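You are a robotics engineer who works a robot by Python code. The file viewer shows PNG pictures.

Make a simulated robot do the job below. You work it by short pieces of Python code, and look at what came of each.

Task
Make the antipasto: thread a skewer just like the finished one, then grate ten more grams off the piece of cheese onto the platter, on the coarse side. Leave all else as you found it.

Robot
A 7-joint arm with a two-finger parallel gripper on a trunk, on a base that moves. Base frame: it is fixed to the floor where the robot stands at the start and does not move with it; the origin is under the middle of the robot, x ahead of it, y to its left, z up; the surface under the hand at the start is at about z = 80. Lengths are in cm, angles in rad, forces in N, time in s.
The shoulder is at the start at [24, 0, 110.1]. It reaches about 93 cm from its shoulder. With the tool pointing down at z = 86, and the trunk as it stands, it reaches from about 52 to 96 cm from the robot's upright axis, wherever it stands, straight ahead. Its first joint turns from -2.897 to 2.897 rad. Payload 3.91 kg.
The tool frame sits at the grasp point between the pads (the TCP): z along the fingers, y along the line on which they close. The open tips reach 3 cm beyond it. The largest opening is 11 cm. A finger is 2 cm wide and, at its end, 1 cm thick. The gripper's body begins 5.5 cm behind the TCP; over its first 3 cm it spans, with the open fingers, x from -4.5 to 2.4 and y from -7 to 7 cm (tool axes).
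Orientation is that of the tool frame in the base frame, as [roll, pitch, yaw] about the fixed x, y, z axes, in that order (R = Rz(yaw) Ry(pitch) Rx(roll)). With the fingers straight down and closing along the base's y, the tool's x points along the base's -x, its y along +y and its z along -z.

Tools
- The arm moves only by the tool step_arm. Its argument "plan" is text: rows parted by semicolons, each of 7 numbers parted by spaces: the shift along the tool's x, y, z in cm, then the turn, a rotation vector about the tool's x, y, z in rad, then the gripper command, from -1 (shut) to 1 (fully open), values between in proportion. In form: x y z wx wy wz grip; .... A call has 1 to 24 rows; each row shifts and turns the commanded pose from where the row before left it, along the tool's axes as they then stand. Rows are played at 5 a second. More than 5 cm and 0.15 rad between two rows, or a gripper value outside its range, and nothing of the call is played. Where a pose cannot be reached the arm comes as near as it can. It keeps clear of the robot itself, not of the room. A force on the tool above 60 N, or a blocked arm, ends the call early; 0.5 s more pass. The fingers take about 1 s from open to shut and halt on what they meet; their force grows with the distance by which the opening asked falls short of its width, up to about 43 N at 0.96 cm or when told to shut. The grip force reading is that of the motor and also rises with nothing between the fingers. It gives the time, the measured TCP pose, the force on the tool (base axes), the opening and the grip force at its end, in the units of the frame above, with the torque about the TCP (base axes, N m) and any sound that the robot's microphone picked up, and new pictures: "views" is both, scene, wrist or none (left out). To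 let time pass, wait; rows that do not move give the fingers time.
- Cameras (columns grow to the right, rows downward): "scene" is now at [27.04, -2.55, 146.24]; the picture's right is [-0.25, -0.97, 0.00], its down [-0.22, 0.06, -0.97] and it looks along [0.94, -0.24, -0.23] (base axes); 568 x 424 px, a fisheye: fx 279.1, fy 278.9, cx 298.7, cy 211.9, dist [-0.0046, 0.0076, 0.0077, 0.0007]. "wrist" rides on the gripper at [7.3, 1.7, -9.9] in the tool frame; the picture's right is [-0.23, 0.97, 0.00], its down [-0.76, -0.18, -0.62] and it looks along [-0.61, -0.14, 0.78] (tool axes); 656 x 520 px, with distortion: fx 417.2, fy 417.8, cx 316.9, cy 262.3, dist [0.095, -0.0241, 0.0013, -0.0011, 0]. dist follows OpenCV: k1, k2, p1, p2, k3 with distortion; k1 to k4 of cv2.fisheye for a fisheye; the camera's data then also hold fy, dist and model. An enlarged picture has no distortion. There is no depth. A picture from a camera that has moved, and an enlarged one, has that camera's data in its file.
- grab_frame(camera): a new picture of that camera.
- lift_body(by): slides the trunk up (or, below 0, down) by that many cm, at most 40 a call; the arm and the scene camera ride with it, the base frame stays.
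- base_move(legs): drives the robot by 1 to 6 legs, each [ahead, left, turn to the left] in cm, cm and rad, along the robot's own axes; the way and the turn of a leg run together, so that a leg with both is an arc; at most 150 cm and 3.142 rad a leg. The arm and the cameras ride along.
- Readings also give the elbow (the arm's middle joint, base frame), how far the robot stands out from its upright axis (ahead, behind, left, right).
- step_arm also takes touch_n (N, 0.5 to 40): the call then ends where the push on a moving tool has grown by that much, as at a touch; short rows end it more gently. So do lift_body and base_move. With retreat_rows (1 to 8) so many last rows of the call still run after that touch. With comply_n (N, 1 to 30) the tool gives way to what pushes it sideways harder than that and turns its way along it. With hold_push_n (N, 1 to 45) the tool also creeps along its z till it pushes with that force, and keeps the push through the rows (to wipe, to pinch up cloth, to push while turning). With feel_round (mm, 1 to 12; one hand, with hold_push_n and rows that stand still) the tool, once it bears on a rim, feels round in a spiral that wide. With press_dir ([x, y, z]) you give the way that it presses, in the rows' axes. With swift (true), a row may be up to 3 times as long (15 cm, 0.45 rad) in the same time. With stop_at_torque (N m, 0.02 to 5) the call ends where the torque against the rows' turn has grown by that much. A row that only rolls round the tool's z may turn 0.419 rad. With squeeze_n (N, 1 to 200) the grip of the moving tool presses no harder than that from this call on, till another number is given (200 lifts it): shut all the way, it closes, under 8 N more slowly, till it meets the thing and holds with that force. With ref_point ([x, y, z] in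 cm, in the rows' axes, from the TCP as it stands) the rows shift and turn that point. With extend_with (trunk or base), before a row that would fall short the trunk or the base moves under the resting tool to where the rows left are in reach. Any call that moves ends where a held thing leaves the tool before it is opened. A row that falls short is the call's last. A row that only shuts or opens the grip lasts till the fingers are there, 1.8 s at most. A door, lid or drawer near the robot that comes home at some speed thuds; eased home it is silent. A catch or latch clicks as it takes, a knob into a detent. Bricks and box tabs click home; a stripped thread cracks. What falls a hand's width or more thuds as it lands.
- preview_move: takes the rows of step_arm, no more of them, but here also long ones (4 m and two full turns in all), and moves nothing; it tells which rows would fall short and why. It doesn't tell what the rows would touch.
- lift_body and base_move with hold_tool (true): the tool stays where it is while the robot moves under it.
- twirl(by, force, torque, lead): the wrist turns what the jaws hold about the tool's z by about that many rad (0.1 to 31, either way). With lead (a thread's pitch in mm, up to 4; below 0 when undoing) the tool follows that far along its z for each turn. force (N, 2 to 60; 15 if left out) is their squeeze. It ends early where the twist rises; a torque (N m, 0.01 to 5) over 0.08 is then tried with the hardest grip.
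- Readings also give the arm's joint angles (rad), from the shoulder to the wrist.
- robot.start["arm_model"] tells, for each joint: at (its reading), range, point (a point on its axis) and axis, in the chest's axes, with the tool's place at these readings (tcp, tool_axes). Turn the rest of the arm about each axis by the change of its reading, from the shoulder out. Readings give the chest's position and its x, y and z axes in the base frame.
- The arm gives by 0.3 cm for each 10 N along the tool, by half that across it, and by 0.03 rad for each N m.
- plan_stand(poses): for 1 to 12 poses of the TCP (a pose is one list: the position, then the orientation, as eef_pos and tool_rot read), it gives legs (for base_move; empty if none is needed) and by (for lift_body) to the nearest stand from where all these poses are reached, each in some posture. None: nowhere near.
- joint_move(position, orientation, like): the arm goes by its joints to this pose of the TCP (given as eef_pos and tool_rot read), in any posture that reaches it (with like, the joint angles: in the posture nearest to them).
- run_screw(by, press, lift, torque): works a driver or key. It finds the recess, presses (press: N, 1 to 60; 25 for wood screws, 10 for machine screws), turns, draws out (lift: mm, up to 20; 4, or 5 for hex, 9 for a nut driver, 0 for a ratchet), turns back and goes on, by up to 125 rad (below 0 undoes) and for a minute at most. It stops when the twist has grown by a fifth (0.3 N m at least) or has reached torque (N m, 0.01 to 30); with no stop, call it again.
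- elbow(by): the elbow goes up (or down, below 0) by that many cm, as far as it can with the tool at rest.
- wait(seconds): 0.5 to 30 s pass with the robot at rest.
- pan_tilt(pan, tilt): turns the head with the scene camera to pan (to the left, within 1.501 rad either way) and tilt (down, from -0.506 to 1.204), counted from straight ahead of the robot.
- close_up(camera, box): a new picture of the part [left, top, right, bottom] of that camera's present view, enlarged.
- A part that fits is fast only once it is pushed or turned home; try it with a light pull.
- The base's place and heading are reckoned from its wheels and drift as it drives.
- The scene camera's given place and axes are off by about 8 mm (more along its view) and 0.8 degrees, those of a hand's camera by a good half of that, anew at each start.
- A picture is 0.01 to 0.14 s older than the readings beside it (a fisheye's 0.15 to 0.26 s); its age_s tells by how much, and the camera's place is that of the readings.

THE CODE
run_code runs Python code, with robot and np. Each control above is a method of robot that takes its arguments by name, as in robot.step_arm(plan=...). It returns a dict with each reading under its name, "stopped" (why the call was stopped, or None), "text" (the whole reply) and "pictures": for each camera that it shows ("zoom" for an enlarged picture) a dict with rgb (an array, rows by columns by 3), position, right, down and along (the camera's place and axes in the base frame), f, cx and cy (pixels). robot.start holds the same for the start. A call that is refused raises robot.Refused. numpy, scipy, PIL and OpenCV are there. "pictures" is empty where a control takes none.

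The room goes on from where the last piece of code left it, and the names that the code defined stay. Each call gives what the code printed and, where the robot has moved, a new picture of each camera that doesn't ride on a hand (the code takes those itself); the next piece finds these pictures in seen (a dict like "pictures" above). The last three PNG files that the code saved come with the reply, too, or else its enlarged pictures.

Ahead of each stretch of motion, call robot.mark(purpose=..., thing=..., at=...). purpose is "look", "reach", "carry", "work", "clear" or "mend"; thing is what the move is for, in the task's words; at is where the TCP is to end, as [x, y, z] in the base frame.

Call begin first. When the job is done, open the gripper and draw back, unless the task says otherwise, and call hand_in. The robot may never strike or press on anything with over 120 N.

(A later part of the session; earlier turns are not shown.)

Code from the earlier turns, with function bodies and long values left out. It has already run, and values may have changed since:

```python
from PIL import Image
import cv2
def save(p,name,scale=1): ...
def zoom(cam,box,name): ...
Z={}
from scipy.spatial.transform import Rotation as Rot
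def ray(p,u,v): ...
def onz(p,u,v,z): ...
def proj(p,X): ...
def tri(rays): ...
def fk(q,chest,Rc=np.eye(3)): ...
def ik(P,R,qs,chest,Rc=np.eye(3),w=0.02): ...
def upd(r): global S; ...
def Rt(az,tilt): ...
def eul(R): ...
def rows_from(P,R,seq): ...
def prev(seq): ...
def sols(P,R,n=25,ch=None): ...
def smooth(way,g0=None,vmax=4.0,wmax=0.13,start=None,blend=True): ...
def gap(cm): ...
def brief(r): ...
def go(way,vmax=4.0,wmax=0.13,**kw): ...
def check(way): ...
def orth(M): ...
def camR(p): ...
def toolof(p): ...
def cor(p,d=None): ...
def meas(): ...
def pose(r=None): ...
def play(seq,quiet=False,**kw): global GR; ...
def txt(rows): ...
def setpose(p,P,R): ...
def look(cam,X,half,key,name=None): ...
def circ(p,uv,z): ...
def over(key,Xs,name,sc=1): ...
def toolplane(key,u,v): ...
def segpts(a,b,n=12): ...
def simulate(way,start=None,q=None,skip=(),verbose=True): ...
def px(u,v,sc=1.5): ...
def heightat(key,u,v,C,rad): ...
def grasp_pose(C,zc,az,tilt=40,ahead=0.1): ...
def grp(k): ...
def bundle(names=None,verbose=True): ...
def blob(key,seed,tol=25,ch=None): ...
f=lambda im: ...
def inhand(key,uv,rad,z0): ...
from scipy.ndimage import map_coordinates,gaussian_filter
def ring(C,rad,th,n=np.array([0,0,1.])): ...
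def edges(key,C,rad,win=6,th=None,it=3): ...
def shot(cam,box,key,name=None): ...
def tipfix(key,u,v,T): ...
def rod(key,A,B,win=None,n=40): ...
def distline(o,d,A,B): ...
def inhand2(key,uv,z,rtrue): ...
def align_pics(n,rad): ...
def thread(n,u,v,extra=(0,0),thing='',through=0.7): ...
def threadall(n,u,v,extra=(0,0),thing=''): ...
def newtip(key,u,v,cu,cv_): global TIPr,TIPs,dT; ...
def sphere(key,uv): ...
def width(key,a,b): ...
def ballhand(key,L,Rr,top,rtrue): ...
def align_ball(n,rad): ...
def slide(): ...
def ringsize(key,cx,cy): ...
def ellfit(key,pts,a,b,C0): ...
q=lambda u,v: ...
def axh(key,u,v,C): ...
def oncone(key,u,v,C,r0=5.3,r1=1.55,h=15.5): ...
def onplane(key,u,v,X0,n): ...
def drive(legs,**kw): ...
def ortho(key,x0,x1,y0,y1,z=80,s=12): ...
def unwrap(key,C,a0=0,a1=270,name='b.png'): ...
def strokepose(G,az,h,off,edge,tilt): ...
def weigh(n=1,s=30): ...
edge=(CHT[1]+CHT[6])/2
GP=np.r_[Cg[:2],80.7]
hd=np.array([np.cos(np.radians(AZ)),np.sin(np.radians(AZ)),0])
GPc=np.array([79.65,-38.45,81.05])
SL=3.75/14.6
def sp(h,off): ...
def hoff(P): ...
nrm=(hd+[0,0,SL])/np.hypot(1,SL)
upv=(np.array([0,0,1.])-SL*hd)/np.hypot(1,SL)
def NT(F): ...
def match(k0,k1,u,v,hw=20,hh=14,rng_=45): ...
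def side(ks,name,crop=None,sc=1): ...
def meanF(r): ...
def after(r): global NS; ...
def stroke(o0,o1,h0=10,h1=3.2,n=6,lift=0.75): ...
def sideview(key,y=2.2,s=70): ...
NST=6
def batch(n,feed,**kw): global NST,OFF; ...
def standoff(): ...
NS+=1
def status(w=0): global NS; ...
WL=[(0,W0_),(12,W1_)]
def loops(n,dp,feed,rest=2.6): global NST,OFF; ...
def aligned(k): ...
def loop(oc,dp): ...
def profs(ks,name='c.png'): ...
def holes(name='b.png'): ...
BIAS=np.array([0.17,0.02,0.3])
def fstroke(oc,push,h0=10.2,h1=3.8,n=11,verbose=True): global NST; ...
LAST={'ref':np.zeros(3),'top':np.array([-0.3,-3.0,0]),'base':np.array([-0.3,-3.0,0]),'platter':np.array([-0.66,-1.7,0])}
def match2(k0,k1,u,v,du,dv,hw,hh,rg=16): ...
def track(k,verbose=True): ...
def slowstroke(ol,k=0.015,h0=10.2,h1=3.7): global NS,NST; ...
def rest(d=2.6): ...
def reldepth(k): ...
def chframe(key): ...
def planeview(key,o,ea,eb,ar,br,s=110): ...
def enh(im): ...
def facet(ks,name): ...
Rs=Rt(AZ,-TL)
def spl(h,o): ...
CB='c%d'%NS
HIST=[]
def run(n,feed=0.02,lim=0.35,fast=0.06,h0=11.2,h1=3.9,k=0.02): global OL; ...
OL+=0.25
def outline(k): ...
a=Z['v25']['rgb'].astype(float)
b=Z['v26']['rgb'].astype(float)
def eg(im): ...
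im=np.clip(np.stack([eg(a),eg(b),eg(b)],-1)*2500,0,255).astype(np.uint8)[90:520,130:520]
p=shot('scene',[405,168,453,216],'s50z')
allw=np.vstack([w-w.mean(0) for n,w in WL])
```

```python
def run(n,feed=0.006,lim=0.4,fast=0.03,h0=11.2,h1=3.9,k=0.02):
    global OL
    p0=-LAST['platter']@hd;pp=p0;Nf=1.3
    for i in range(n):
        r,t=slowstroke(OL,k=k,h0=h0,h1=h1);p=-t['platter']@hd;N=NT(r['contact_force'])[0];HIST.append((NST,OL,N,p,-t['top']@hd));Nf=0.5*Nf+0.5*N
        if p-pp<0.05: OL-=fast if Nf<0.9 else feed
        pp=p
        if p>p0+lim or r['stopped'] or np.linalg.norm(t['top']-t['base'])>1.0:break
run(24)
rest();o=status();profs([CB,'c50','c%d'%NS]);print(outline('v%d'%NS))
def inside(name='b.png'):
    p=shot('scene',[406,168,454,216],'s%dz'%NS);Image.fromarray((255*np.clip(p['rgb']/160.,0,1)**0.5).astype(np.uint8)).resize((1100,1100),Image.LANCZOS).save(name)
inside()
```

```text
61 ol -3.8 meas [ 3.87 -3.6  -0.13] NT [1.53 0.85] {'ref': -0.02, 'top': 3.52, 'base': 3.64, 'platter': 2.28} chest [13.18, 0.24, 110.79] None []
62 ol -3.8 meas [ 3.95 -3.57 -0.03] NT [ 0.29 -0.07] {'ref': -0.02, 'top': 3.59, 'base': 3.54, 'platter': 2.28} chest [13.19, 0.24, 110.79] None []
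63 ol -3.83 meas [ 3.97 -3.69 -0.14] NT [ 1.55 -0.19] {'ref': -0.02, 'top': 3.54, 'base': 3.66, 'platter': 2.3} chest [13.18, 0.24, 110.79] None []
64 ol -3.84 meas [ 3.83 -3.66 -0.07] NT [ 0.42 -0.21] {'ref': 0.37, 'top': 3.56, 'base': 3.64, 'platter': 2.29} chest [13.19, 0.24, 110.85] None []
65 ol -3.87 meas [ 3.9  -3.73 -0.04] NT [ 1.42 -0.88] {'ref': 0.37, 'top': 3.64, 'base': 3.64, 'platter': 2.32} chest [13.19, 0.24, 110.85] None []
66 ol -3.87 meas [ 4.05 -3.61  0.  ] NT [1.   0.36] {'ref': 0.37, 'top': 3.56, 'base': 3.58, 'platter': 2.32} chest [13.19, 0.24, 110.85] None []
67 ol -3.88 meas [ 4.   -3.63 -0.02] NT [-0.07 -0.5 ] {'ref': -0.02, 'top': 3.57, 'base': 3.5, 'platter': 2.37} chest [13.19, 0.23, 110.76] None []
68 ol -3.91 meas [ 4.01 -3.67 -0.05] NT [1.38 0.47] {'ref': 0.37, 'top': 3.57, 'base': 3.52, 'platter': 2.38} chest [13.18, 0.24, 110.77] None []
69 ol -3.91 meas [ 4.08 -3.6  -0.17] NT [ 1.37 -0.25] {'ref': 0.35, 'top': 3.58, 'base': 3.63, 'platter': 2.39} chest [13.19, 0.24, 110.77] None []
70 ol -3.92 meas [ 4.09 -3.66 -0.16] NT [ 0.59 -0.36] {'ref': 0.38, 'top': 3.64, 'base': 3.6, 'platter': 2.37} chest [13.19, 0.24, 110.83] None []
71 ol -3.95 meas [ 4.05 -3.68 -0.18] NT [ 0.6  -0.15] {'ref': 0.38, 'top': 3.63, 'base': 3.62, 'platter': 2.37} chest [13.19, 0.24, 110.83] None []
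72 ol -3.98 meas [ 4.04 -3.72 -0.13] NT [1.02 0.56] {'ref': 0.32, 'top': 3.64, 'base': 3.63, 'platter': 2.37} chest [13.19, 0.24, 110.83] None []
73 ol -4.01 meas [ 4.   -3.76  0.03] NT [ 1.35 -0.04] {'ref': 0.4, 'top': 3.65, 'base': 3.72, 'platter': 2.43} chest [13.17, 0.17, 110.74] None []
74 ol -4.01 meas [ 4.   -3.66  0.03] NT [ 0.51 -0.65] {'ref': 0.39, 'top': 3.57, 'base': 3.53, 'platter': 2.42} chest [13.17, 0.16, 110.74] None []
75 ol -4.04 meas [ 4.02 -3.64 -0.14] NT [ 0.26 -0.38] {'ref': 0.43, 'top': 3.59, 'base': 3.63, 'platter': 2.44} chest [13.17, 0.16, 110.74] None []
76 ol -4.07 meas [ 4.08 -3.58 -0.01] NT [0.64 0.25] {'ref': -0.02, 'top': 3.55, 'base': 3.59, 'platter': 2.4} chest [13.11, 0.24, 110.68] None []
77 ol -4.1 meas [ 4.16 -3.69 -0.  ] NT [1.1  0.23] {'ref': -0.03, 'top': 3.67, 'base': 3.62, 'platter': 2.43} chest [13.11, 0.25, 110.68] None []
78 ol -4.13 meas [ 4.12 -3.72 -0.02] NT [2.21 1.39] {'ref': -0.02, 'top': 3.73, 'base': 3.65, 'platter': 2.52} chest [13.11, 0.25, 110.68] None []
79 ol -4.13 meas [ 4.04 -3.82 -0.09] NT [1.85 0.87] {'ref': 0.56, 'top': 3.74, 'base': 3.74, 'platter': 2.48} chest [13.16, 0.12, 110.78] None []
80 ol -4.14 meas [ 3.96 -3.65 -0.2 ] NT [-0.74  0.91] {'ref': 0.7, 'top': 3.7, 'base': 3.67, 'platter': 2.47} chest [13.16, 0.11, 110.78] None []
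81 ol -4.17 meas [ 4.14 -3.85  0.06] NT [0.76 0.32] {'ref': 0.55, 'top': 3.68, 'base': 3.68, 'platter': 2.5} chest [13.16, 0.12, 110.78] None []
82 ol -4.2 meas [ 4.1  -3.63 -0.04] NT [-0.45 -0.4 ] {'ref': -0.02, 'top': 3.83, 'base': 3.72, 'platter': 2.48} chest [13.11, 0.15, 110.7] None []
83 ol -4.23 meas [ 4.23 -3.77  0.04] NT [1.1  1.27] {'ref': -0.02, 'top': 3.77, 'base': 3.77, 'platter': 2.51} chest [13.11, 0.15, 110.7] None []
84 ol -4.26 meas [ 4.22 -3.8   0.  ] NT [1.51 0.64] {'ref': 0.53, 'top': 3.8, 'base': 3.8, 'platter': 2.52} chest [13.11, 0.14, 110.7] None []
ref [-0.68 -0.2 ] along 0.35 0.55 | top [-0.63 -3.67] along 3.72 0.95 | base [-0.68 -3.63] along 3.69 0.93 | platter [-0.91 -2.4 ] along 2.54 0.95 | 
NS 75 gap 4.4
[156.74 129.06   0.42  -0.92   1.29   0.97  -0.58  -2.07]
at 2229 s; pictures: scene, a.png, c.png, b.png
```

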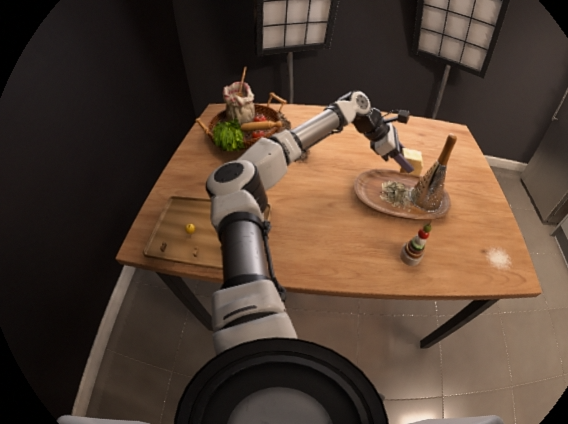

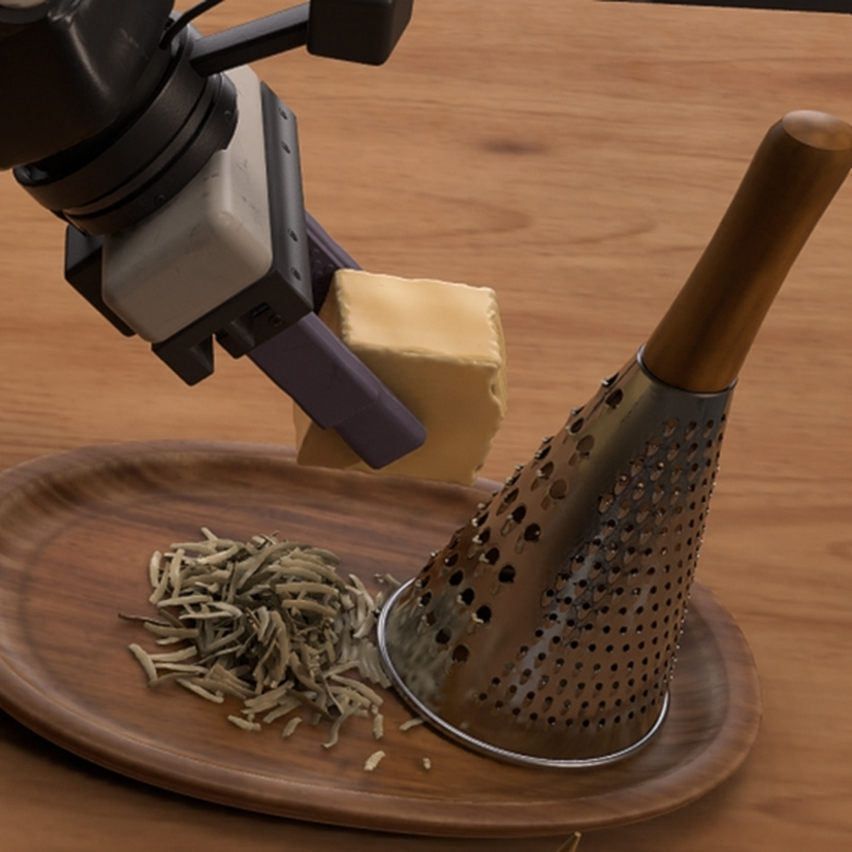

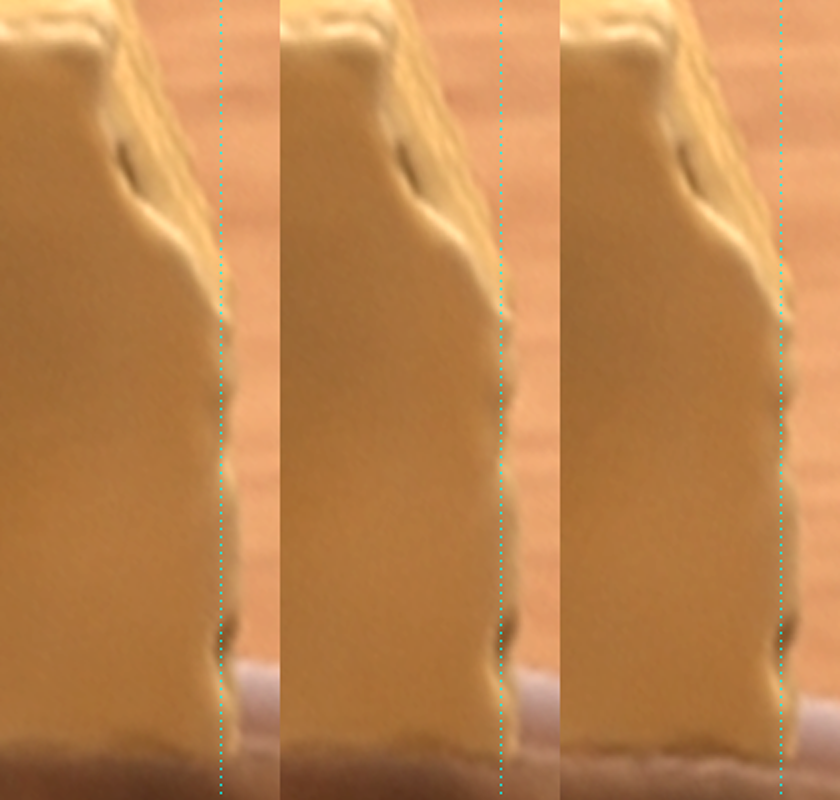

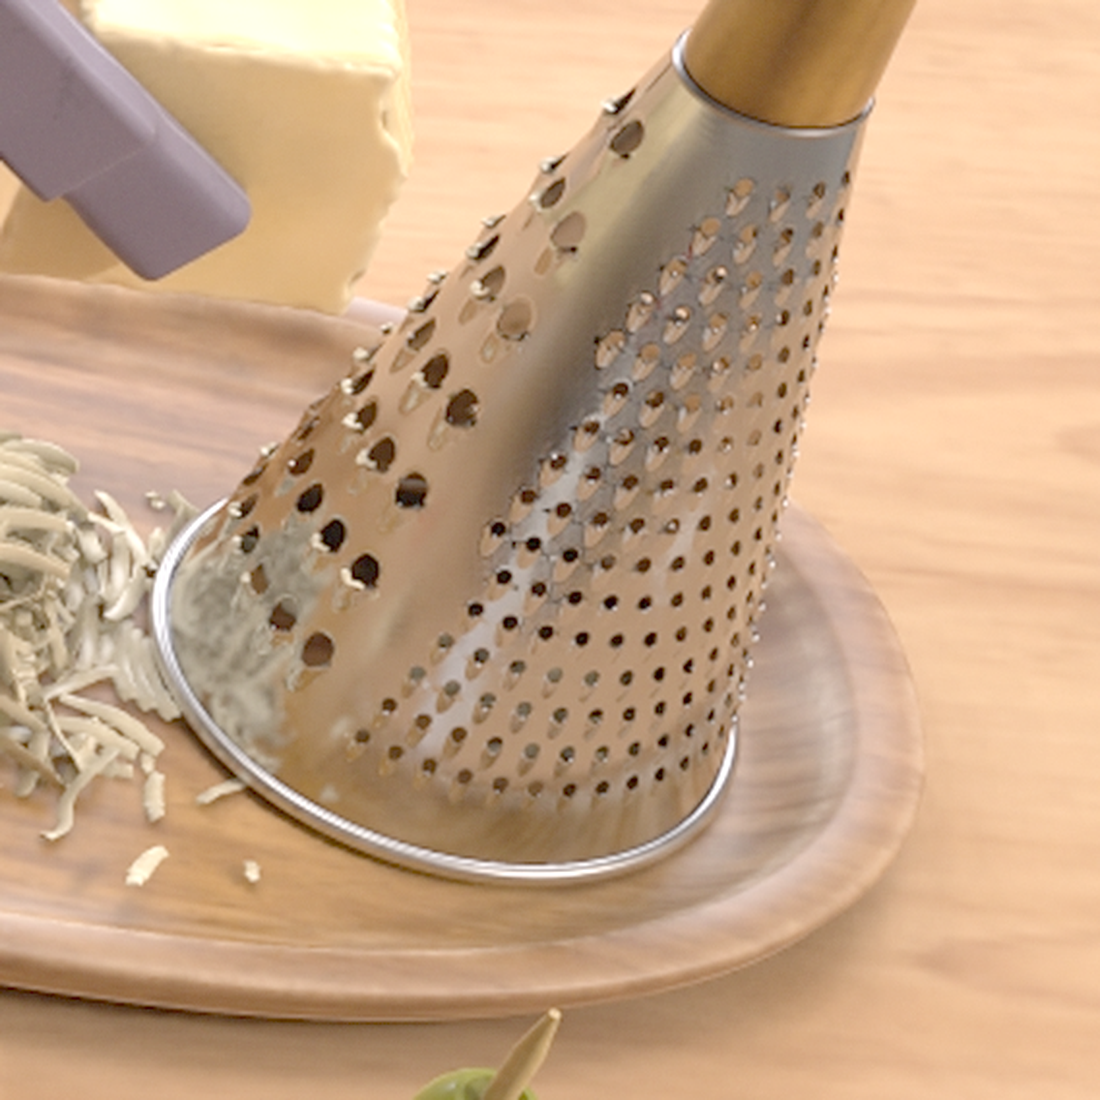

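```python
WL.append((NST,weigh(16,30)))
for n,w in WL:print(n,len(w),round(w[:,2].mean(),4))
Pm,Rm=meas();look('scene',Pm+Rm@edge,24,'c75b');profs([CB,'c75','c75b'])
```

```text
['mean force: [0.0, -0.03, -1.45]']
[[ 0.    0.02  0.02  0.04 -0.02  0.03  0.    0.01  0.01 -0.01 -0.01 -0.04  0.05  0.02 -0.04  0.04]
 [-0.03 -0.01  0.   -0.04 -0.03 -0.04  0.02 -0.03 -0.01 -0.01 -0.02  0.04  0.   -0.04 -0.01  0.02]
 [-1.45 -1.46 -1.48 -1.49 -1.46 -1.44 -1.39 -1.41 -1.49 -1.42 -1.43 -1.45 -1.5  -1.51 -1.46 -1.43]] [ 0.008 -0.012 -1.454]
0 6 -1.51
12 4 -1.4875
16 6 -1.4967
38 6 -1.47
38 12 -1.4883
60 16 -1.4588
84 16 -1.4544
at 2709 s; pictures: scene, c.png
```

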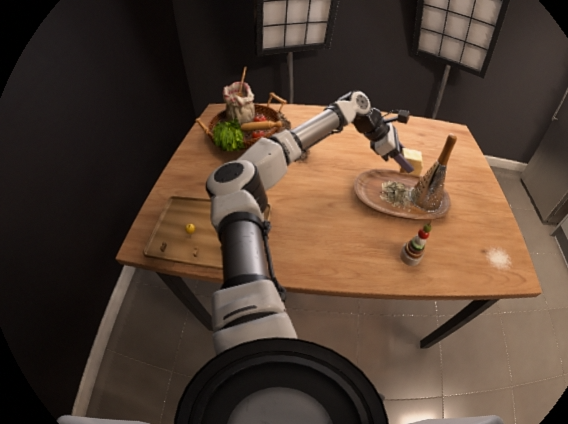

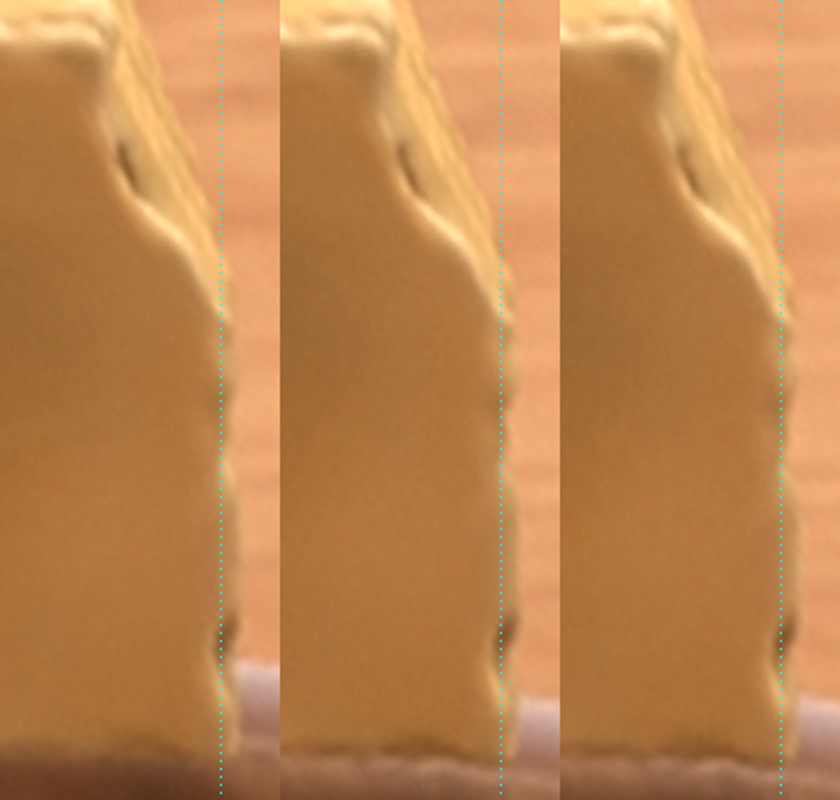

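```python
import inspect
print(OL,NST,[(a,np.mean(b) if hasattr(b,'__len__') else b) for a,b in WL])
print(pose(),meas())
```

```text
-4.263000000000001 84 [(0, np.float64(-0.4983333333333333)), (12, np.float64(-0.4925)), (16, np.float64(-0.5011111111111111)), (38, np.float64(-0.48777777777777775)), (38, np.float64(-0.49861111111111117)), (60, np.float64(-0.48583333333333334)), (84, np.float64(-0.48625))]
(array([ 81.295, -31.908,  94.878]), array([[-0.145, -0.974, -0.172],
       [-0.626,  0.225, -0.746],
       [ 0.766, -0.   , -0.643]])) (array([ 81.153, -31.465,  94.734]), array([[-0.144, -0.975, -0.172],
       [-0.623,  0.224, -0.749],
       [ 0.769, -0.001, -0.64 ]]))
at 2709 s; pictures: none, as the robot has not moved
```

```python
o=status(0);print(HIST[-30:])
```

```text
ref [-0.66  0.32] along -0.17 0.54 | top [-0.64 -3.64] along 3.7 0.95 | base [-0.68 -3.64] along 3.7 0.93 | platter [-0.91 -2.4 ] along 2.54 0.95 | 
NS 76 gap 4.4
[(55, -3.645000000000001, np.float64(0.36), np.float64(2.106015406085335), np.float64(3.3996253505755205)), (56, -3.6950000000000007, np.float64(1.0), np.float64(2.2198143048703596), np.float64(3.6071849767838944)), (57, -3.6950000000000007, np.float64(1.37), np.float64(2.21782540319163), np.float64(3.5092598499441183)), (58, -3.7200000000000006, np.float64(1.42), np.float64(2.231635998977692), np.float64(3.581222429885903)), (59, -3.7450000000000006, np.float64(1.2), np.float64(2.2454164350338286), np.float64(3.5472789247806125)), (60, -3.7700000000000005, np.float64(1.05), np.float64(2.2675338023352904), np.float64(3.5170569256367195)), (61, -3.7950000000000004, np.float64(1.53), np.float64(2.2812722392365177), np.float64(3.5206076770411197)), (62, -3.801, np.float64(0.29), np.float64(2.282196001282401), np.float64(3.5924036646200292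)), (63, -3.831, np.float64(1.55), np.float64(2.295849831883088), np.float64(3.536099546282876)), (64, -3.8369999999999997, np.float64(0.42), np.float64(2.2922819174806475), np.float64(3.5571504235860165)), (65, -3.8669999999999995, np.float64(1.42), np.float64(2.324098930385102), np.float64(3.6366790247799434)), (66, -3.8729999999999993, np.float64(1.0), np.float64(2.3227357370121497), np.float64(3.56198448888191)), (67, -3.878999999999999, np.float64(-0.07), np.float64(2.3720385834425226), np.float64(3.5732851018556633)), (68, -3.908999999999999, np.float64(1.38), np.float64(2.3816152880248094), np.float64(3.57274537578919)), (69, -3.9149999999999987, np.float64(1.37), np.float64(2.3856459633754805), np.float64(3.5787133832967)), (70, -3.9209999999999985, np.float64(0.59), np.float64(2.368860565728994), np.float64(3.640456986163279)), (71, -3.9509999999999983, np.float64(0.6), np.float64(2.366791504169846), np.float64(3.6329307142446483)), (72, -3.980999999999998, np.float64(1.02), np.float64(2.372411172147858), np.float64(3.6420475646803627)), (73, -4.010999999999998, np.float64(1.35), np.float64(2.4284439938436355), np.float64(3.653059102032267)), (74, -4.010999999999998, np.float64(0.51), np.float64(2.4213013444516687), np.float64(3.574179743957566)), (75, -4.040999999999999, np.float64(0.26), np.float64(2.442465535183963), np.float64(3.5905606378214694)), (76, -4.070999999999999, np.float64(0.64), np.float64(2.402852285500927), np.float64(3.5537715428452534)), (77, -4.100999999999999, np.float64(1.1), np.float64(2.433094265697368), np.float64(3.674074987964468)), (78, -4.130999999999999, np.float64(2.21), np.float64(2.5207566232211307), np.float64(3.7290331714575373)), (79, -4.130999999999999, np.float64(1.85), np.float64(2.4834705517590825), np.float64(3.738299516864491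)), (80, -4.137, np.float64(-0.74), np.float64(2.4719543394522137), np.float64(3.697536510229537)), (81, -4.167, np.float64(0.76), np.float64(2.501234702872344), np.float64(3.6843237217248315)), (82, -4.197, np.float64(-0.45), np.float64(2.482209329479944), np.float64(3.832056472126579)), (83, -4.227, np.float64(1.1), np.float64(2.512882387900505), np.float64(3.7670253414977566)), (84, -4.257000000000001, np.float64(1.51), np.float64(2.5209612589336734), np.float64(3.7964285806760416))]
at 2710 s; pictures: scene, a.png, c.png, b.png
```

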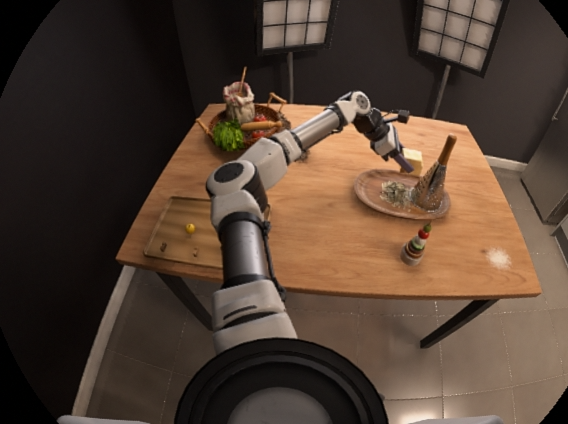

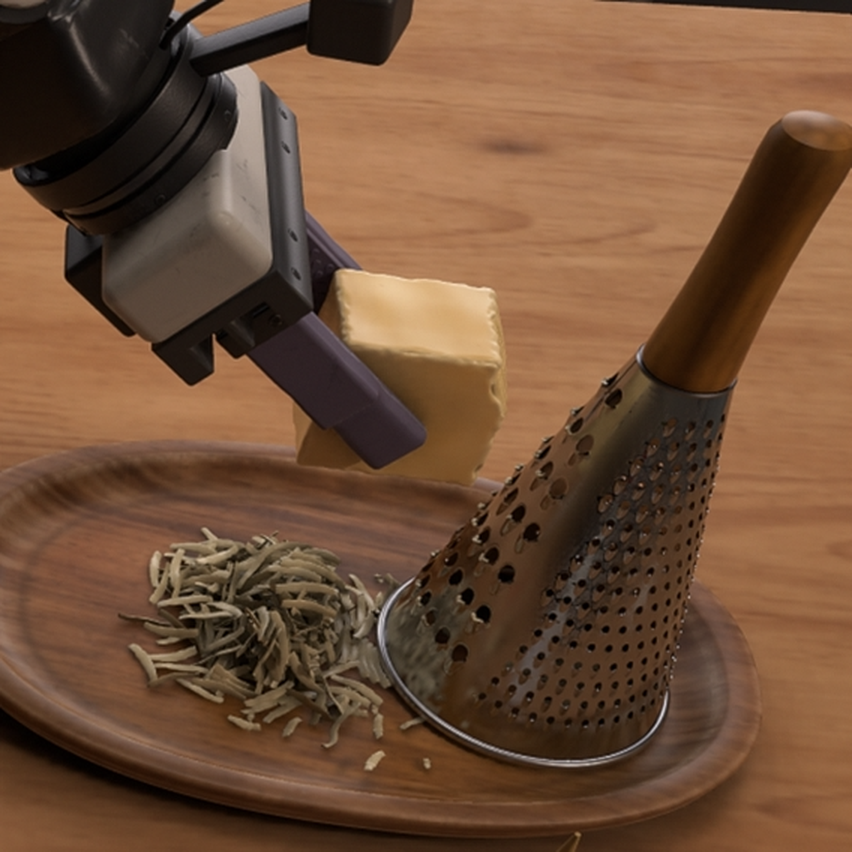

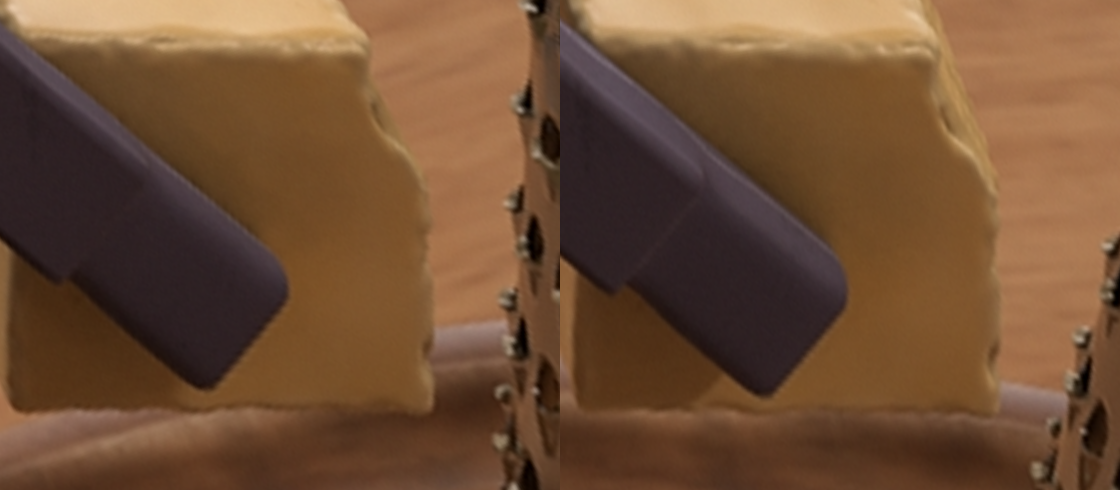

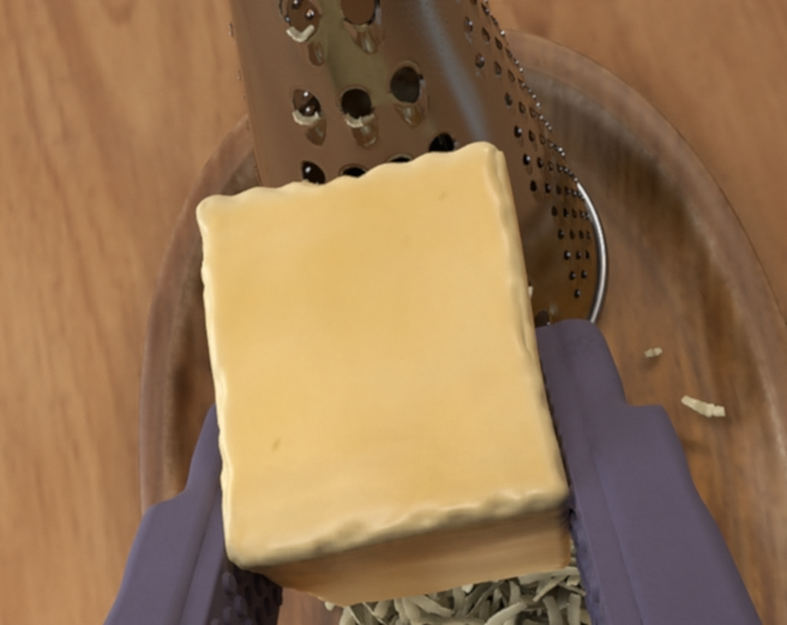

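```python
robot.mark(purpose='work',thing='piece of cheese on the coarse side of the grater',at=list(map(float,sp(3.9,OL))))
OL-=0.03
run(18,feed=0.03,fast=0.055,lim=0.45)
```

```text
85 ol -4.29 meas [ 4.17 -3.77  0.03] NT [0.97 0.78] {'ref': 0.29, 'top': 3.76, 'base': 3.8, 'platter': 2.56} chest [13.21, 0.19, 110.78] None []
86 ol -4.32 meas [ 4.26 -3.81 -0.03] NT [1.49 0.44] {'ref': 0.42, 'top': 3.75, 'base': 3.78, 'platter': 2.56} chest [13.21, 0.18, 110.78] None []
87 ol -4.35 meas [ 4.17 -3.88 -0.07] NT [ 0.49 -0.54] {'ref': 0.42, 'top': 3.74, 'base': 3.75, 'platter': 2.56} chest [13.21, 0.18, 110.78] None []
88 ol -4.38 meas [ 4.25 -3.91 -0.11] NT [-0.02 -0.82] {'ref': -0.01, 'top': 3.77, 'base': 3.77, 'platter': 2.6} chest [13.21, 0.18, 110.8] None []
89 ol -4.44 meas [ 4.22 -4.03 -0.05] NT [ 1.36 -0.35] {'ref': 0.47, 'top': 3.94, 'base': 3.95, 'platter': 2.61} chest [13.21, 0.19, 110.8] None []
90 ol -4.47 meas [ 4.3  -3.96 -0.1 ] NT [ 0.97 -0.56] {'ref': 0.44, 'top': 3.76, 'base': 3.83, 'platter': 2.55} chest [13.21, 0.19, 110.8] None []
91 ol -4.5 meas [ 4.28 -3.96 -0.11] NT [1.62 0.2 ] {'ref': 0.29, 'top': 3.77, 'base': 3.79, 'platter': 2.58} chest [13.21, 0.19, 110.73] None []
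92 ol -4.53 meas [ 4.25 -3.87 -0.11] NT [ 0.71 -0.7 ] {'ref': 0.4, 'top': 3.84, 'base': 3.77, 'platter': 2.58} chest [13.21, 0.19, 110.73] None []
93 ol -4.56 meas [ 4.26 -3.96 -0.03] NT [1.31 0.7 ] {'ref': 0.4, 'top': 3.8, 'base': 3.79, 'platter': 2.6} chest [13.21, 0.19, 110.74] None []
94 ol -4.59 meas [ 4.32 -4.   -0.08] NT [ 0.46 -0.22] {'ref': -0.01, 'top': 3.89, 'base': 3.84, 'platter': 2.63} chest [13.21, 0.26, 110.78] None []
95 ol -4.64 meas [ 4.33 -3.92 -0.07] NT [-0.34  0.81] {'ref': -0.01, 'top': 3.81, 'base': 3.74, 'platter': 2.64} chest [13.21, 0.26, 110.78] None []
96 ol -4.7 meas [ 4.32 -4.01 -0.05] NT [0.46 0.6 ] {'ref': -0.01, 'top': 3.83, 'base': 3.81, 'platter': 2.65} chest [13.21, 0.26, 110.78] None []
97 ol -4.75 meas [ 4.23 -4.08 -0.09] NT [ 0.82 -0.11] {'ref': -0.03, 'top': 4.02, 'base': 3.98, 'platter': 2.77} chest [13.15, 0.19, 110.71] None []
98 ol -4.75 meas [ 4.37 -4.07 -0.  ] NT [0.81 0.31] {'ref': 0.61, 'top': 4.11, 'base': 4.03, 'platter': 2.78} chest [13.15, 0.2, 110.71] None []
99 ol -4.81 meas [ 4.27 -4.06 -0.07] NT [0.52 0.07] {'ref': -0.02, 'top': 3.98, 'base': 3.95, 'platter': 2.78} chest [13.15, 0.19, 110.71] None []
100 ol -4.86 meas [ 4.3  -4.14  0.03] NT [0.16 0.06] {'ref': -0.03, 'top': 4.04, 'base': 4.03, 'platter': 2.76} chest [13.24, 0.17, 110.7] None []
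101 ol -4.92 meas [ 4.38 -4.16 -0.05] NT [1.17 0.63] {'ref': -0.03, 'top': 4.04, 'base': 4.04, 'platter': 2.76} chest [13.24, 0.17, 110.7] None []
102 ol -4.97 meas [ 4.34 -4.19 -0.02] NT [ 1.16 -0.4 ] {'ref': -0.19, 'top': 4.14, 'base': 4.06, 'platter': 2.81} chest [13.2, 0.19, 110.64] None []
at 2806 s; pictures: scene, 1243_zoom.png, 1247_zoom.png, 1251_zoom.png
```

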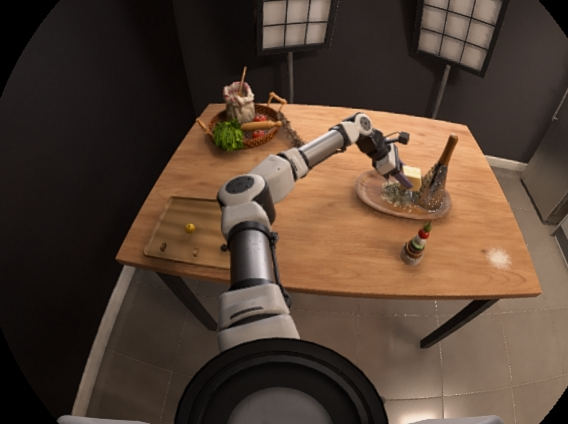

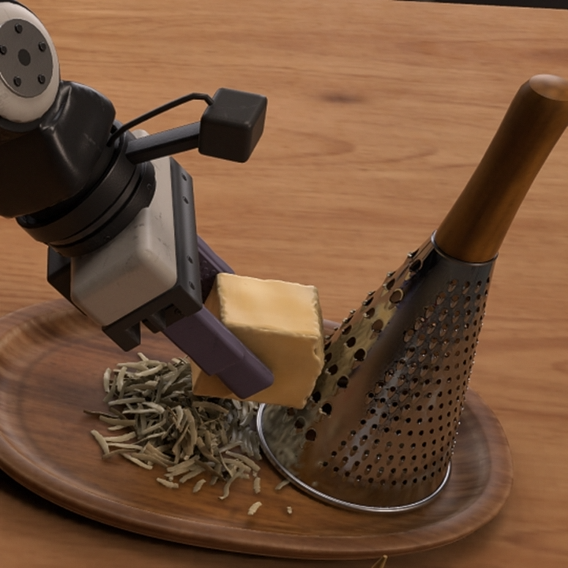

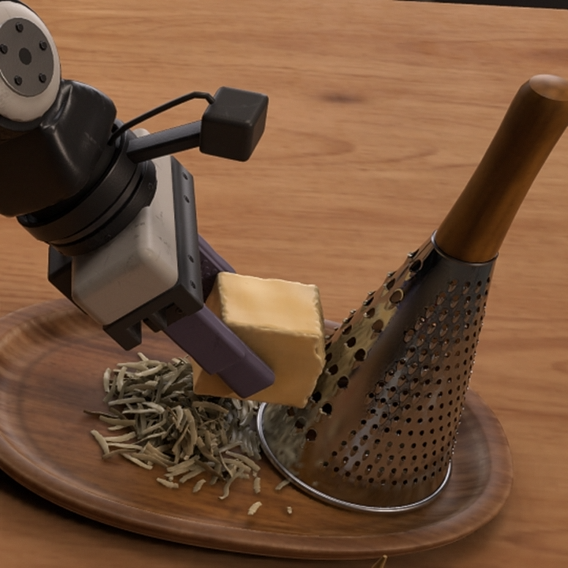

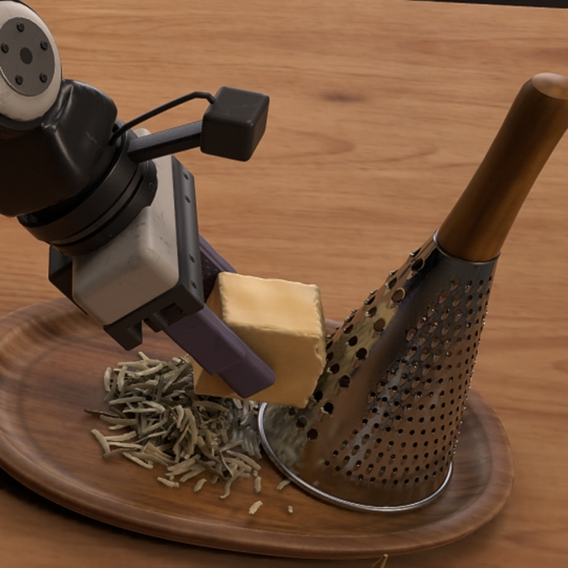

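```python
run(18,feed=0.04,fast=0.06,lim=0.45,h0=10.9,h1=3.5)
rest();o=status(0)
```

```text
103 ol -4.97 meas [ 4.03 -4.15 -0.02] NT [ 2.48 -0.33] {'ref': -1.7, 'top': 4.14, 'base': 4.1, 'platter': 2.83} chest [13.2, 0.19, 110.64] None []
104 ol -5.01 meas [ 4.05 -4.25 -0.06] NT [1.38 0.06] {'ref': 0.74, 'top': 4.13, 'base': 4.12, 'platter': 2.84} chest [13.2, 0.19, 110.64] None []
105 ol -5.05 meas [ 4.02 -4.33 -0.01] NT [ 0.82 -0.62] {'ref': 0.45, 'top': 4.43, 'base': 4.37, 'platter': 3.08} chest [13.19, 0.17, 110.75] None []
106 ol -5.05 meas [ 3.95 -4.38 -0.08] NT [ 0.08 -0.23] {'ref': 0.44, 'top': 4.33, 'base': 4.3, 'platter': 3.07} chest [13.19, 0.17, 110.75] None []
107 ol -5.11 meas [ 4.01 -4.42 -0.02] NT [-0.98  0.46] {'ref': 0.45, 'top': 4.39, 'base': 4.38, 'platter': 3.12} chest [13.19, 0.18, 110.75] None []
108 ol -5.17 meas [ 4.02 -4.61 -0.19] NT [-0.55  0.45] {'ref': 0.35, 'top': 4.4, 'base': 4.37, 'platter': 3.24} chest [13.19, 0.18, 110.79] None []
109 ol -5.17 meas [ 4.02 -4.44 -0.  ] NT [-0.17 -0.16] {'ref': -0.42, 'top': 4.42, 'base': 4.32, 'platter': 3.24} chest [13.19, 0.17, 110.79] None []
110 ol -5.23 meas [ 3.91 -4.72 -0.15] NT [0.59 0.57] {'ref': -0.44, 'top': 4.57, 'base': 4.58, 'platter': 3.33} chest [13.18, 0.18, 110.79] None []
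ref [-0.77 -0.16] along 0.33 0.58 | top [-0.87 -4.48] along 4.56 0.93 | base [-0.92 -4.46] along 4.55 0.92 | platter [-1.19 -3.12] along 3.3 0.95 | 
NS 103 gap 4.4
at 2855 s; pictures: scene, a.png, c.png, b.png
```

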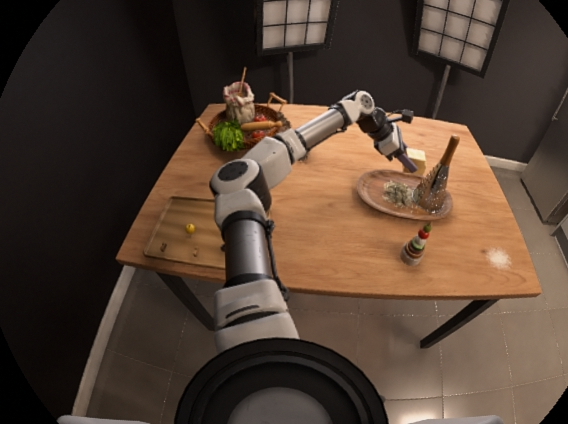

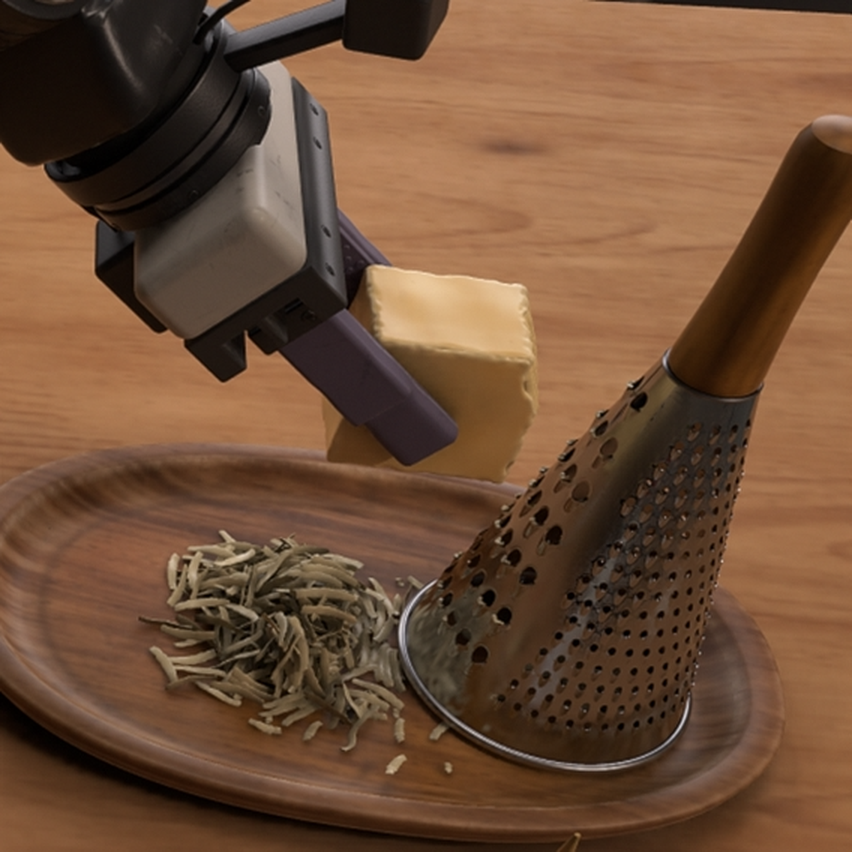

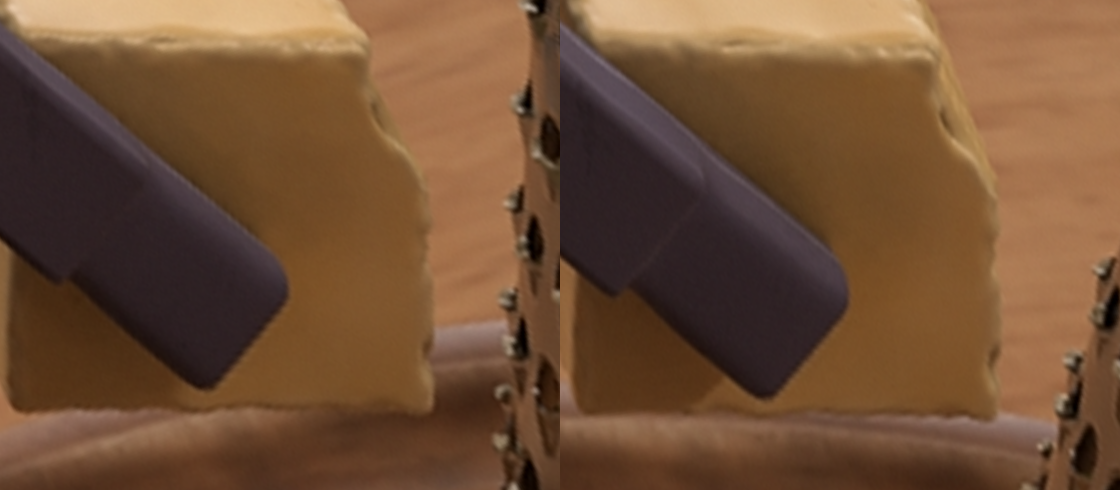

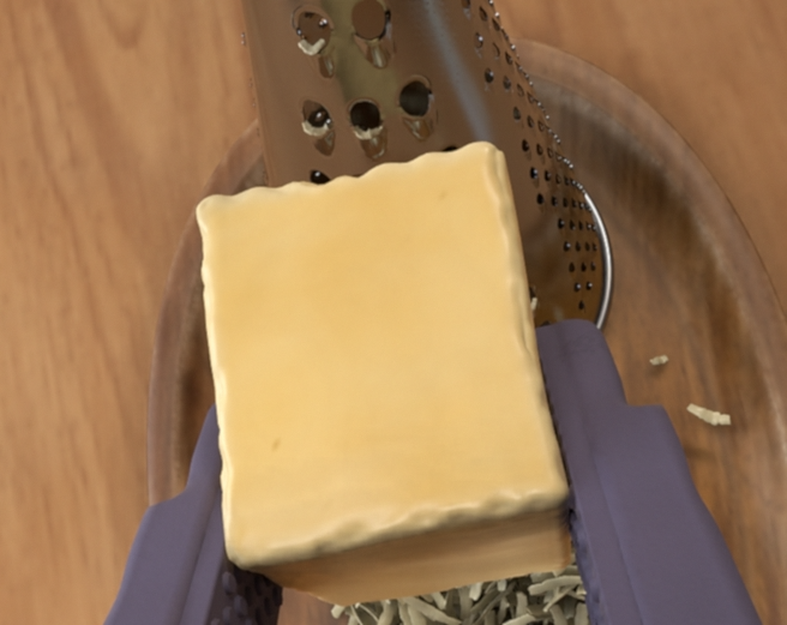

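```python
WL.append((NST,weigh(16,30)));inside()
```

```text
['mean force: [-0.01, 0.0, -1.45]']
[[-0.01  0.04  0.05  0.04 -0.02  0.07  0.03  0.05 -0.01 -0.02  0.01  0.02 -0.04  0.   -0.01  0.04]
 [ 0.    0.01  0.    0.01  0.06  0.   -0.02 -0.03  0.    0.02 -0.03  0.   -0.04 -0.01 -0.04 -0.05]
 [-1.45 -1.48 -1.44 -1.42 -1.45 -1.42 -1.5  -1.45 -1.45 -1.47 -1.47 -1.47 -1.4  -1.48 -1.45 -1.43]] [ 0.015 -0.008 -1.452]
at 3335 s; pictures: scene, b.png
```

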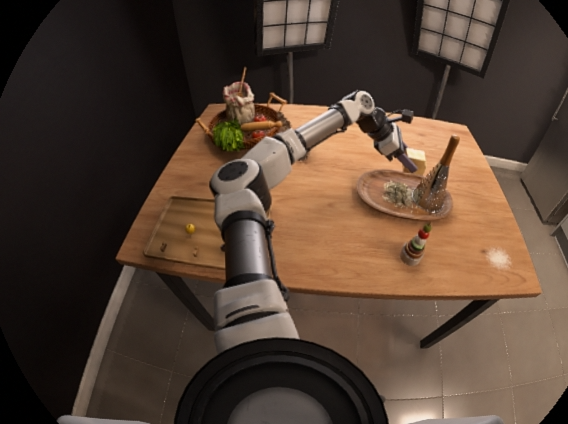

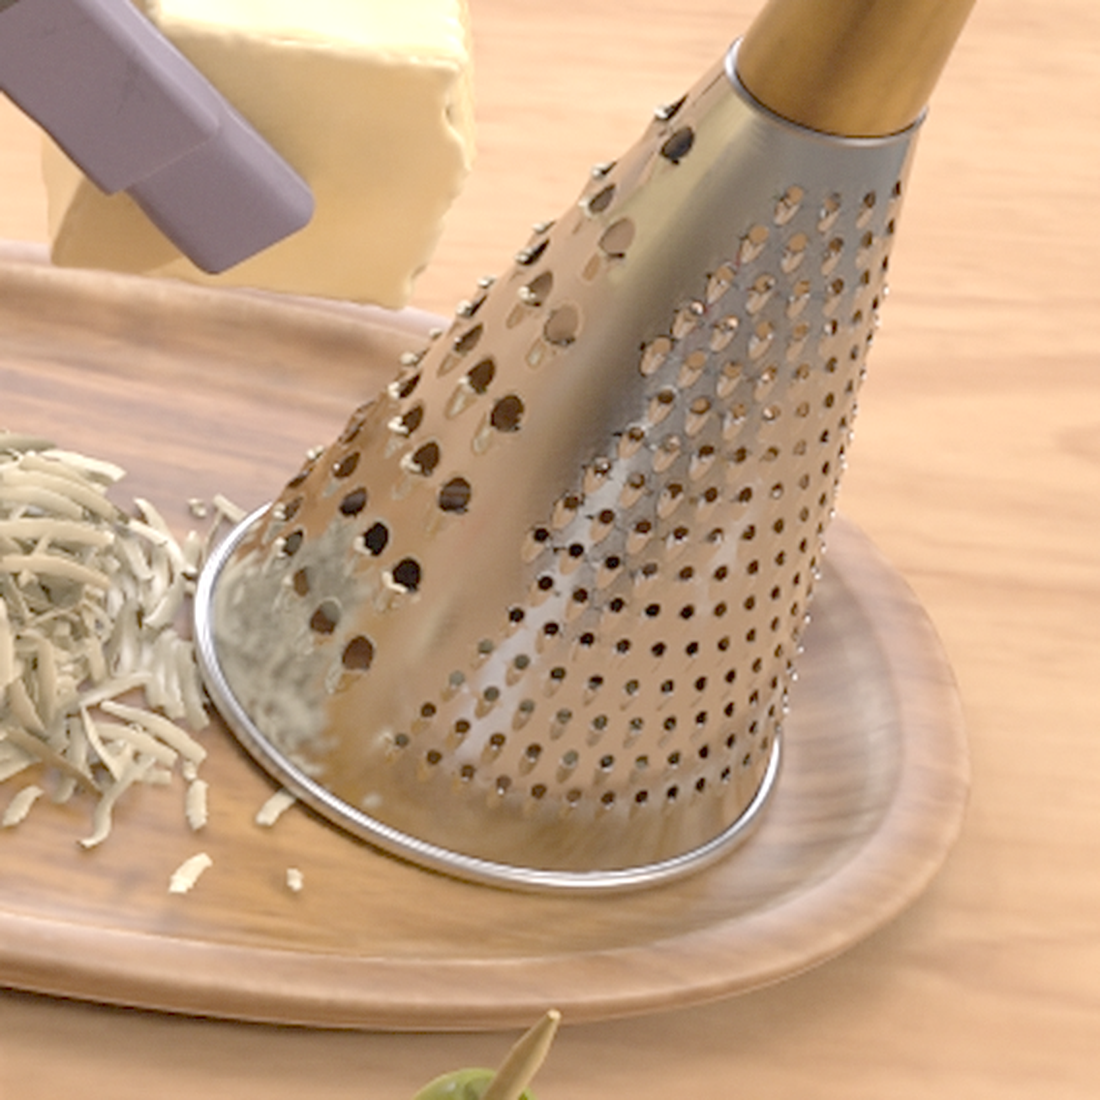

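```python
p=shot('scene',[330,110,530,260],'wide1');save(p,'a.png',1.5)
c=cor('wide1');print(p['rgb'].shape, GP, nrm, upv)
```

```text
(568, 568, 3) [ 79.771 -38.544  80.7  ] [0.218 0.944 0.249] [-0.056 -0.242  0.969]
at 3335 s; pictures: a.png
```

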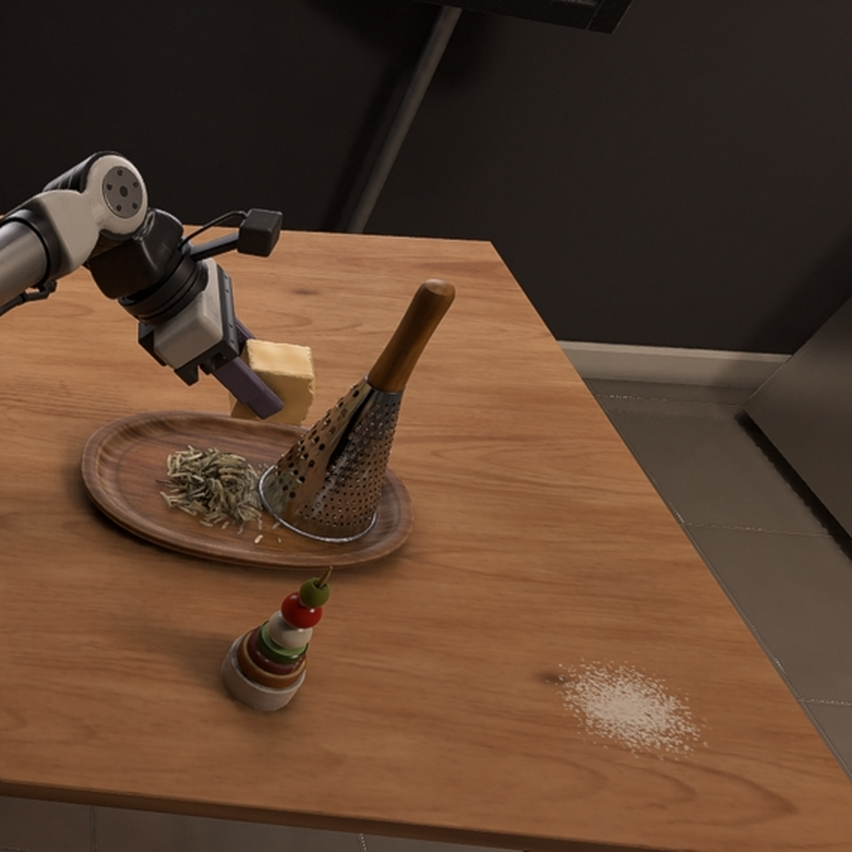

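```python
BOX2=[378,122,468,222];shot('scene',BOX2,'h0');L0={k:v.copy() for k,v in LAST.items()};LAST2={k:np.zeros(3) for k in('top','base','platter')}
FE=(('top',np.array([79.94,-38.82,104.3])+L0['top'],30,18),('base',GP+[-4.6,2.6,0.2]+L0['base'],55,12),('platter',np.array([72.5,-44.5,81.6])+L0['platter'],45,24))
def track2(k,verbose=True):
    c0=cor('h0');c=cor(k);out={}
    for n,X,hw,hh in FE:
        u,v=np.round(proj(c0,X));du,dv=proj(c,X+LAST2[n])-[u,v];u2,v2,sc=match2('h0',k,u,v,du,dv,hw,hh)
        d=onz(c,u2,v2,X[2])-onz(c0,u,v,X[2])
        if sc>0.8:LAST2[n]=d
        out[n]=d+L0[n]
        if verbose:print(n,(u,v),out[n][:2].round(2),'along',round(-out[n]@hd,2),round(float(sc),2),end=' | ')
    if verbose:print()
    return out
shot('scene',BOX2,'h1');track2('h1')
print(hoff(pose()[0]),hoff(meas()[0]+BIAS))
lt=np.cross([0,0,1],hd)
def edgeoff(P,R):
    e=P+BIAS+R@edge-GPc;return np.array([e[2],e@hd-(5.35-SL*e[2]),e@lt]).round(2)
print(edgeoff(*meas()))
for i in range(95,103):print(i,hoff(Z['g%d'%i]['cmd'][0]),hoff(Z['g%d'%i]['tcp'][0]+BIAS),edgeoff(*Z['g%d'%i]['tcp']),Rot.from_matrix(Z['g%d'%i]['tcp'][1]@Rs.T).as_rotvec())
```

```text
top (np.float64(468.0), np.float64(101.0)) [-0.87 -4.48] along 4.56 1.0 | base (np.float64(260.0), np.float64(499.0)) [-0.92 -4.46] along 4.55 1.0 | platter (np.float64(408.0), np.float64(527.0)) [-1.19 -3.12] along 3.31 1.0 | 
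(np.float64(10.2), np.float64(-2.63), np.float64(-0.15)) (np.float64(10.62), np.float64(-2.07), np.float64(-0.2))
[10.64 -2.08 -0.22]
95 (np.float64(3.5), np.float64(-4.96), np.float64(-0.15)) (np.float64(4.03), np.float64(-4.15), np.float64(-0.02)) [ 4.05 -4.16 -0.03] [-0.003 -0.     0.001]
96 (np.float64(3.5), np.float64(-5.0), np.float64(-0.15)) (np.float64(4.05), np.float64(-4.25), np.float64(-0.06)) [ 4.07 -4.26 -0.08] [-0.004 -0.     0.002]
97 (np.float64(3.5), np.float64(-5.04), np.float64(-0.15)) (np.float64(4.02), np.float64(-4.33), np.float64(-0.01)) [ 4.05 -4.34 -0.02] [-0.004 -0.001  0.001]
98 (np.float64(3.5), np.float64(-5.04), np.float64(-0.15)) (np.float64(3.95), np.float64(-4.38), np.float64(-0.08)) [ 3.97 -4.39 -0.08] [-0.004 -0.     0.001]
99 (np.float64(3.5), np.float64(-5.1), np.float64(-0.15)) (np.float64(4.01), np.float64(-4.42), np.float64(-0.02)) [ 4.04 -4.43 -0.04] [-0.004 -0.     0.002]
100 (np.float64(3.5), np.float64(-5.16), np.float64(-0.15)) (np.float64(4.02), np.float64(-4.61), np.float64(-0.19)) [ 4.03 -4.62 -0.2 ] [-0.004 -0.     0.001]
101 (np.float64(3.5), np.float64(-5.16), np.float64(-0.15)) (np.float64(4.02), np.float64(-4.44), np.float64(-0.0)) [ 4.04 -4.44 -0.01] [-0.004 -0.     0.001]
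102 (np.float64(3.5), np.float64(-5.22), np.float64(-0.15)) (np.float64(3.91), np.float64(-4.72), np.float64(-0.15)) [ 3.93 -4.73 -0.16] [-0.004 -0.001  0.001]
at 3335 s; pictures: 1320_zoom.png, 1322_zoom.png
```

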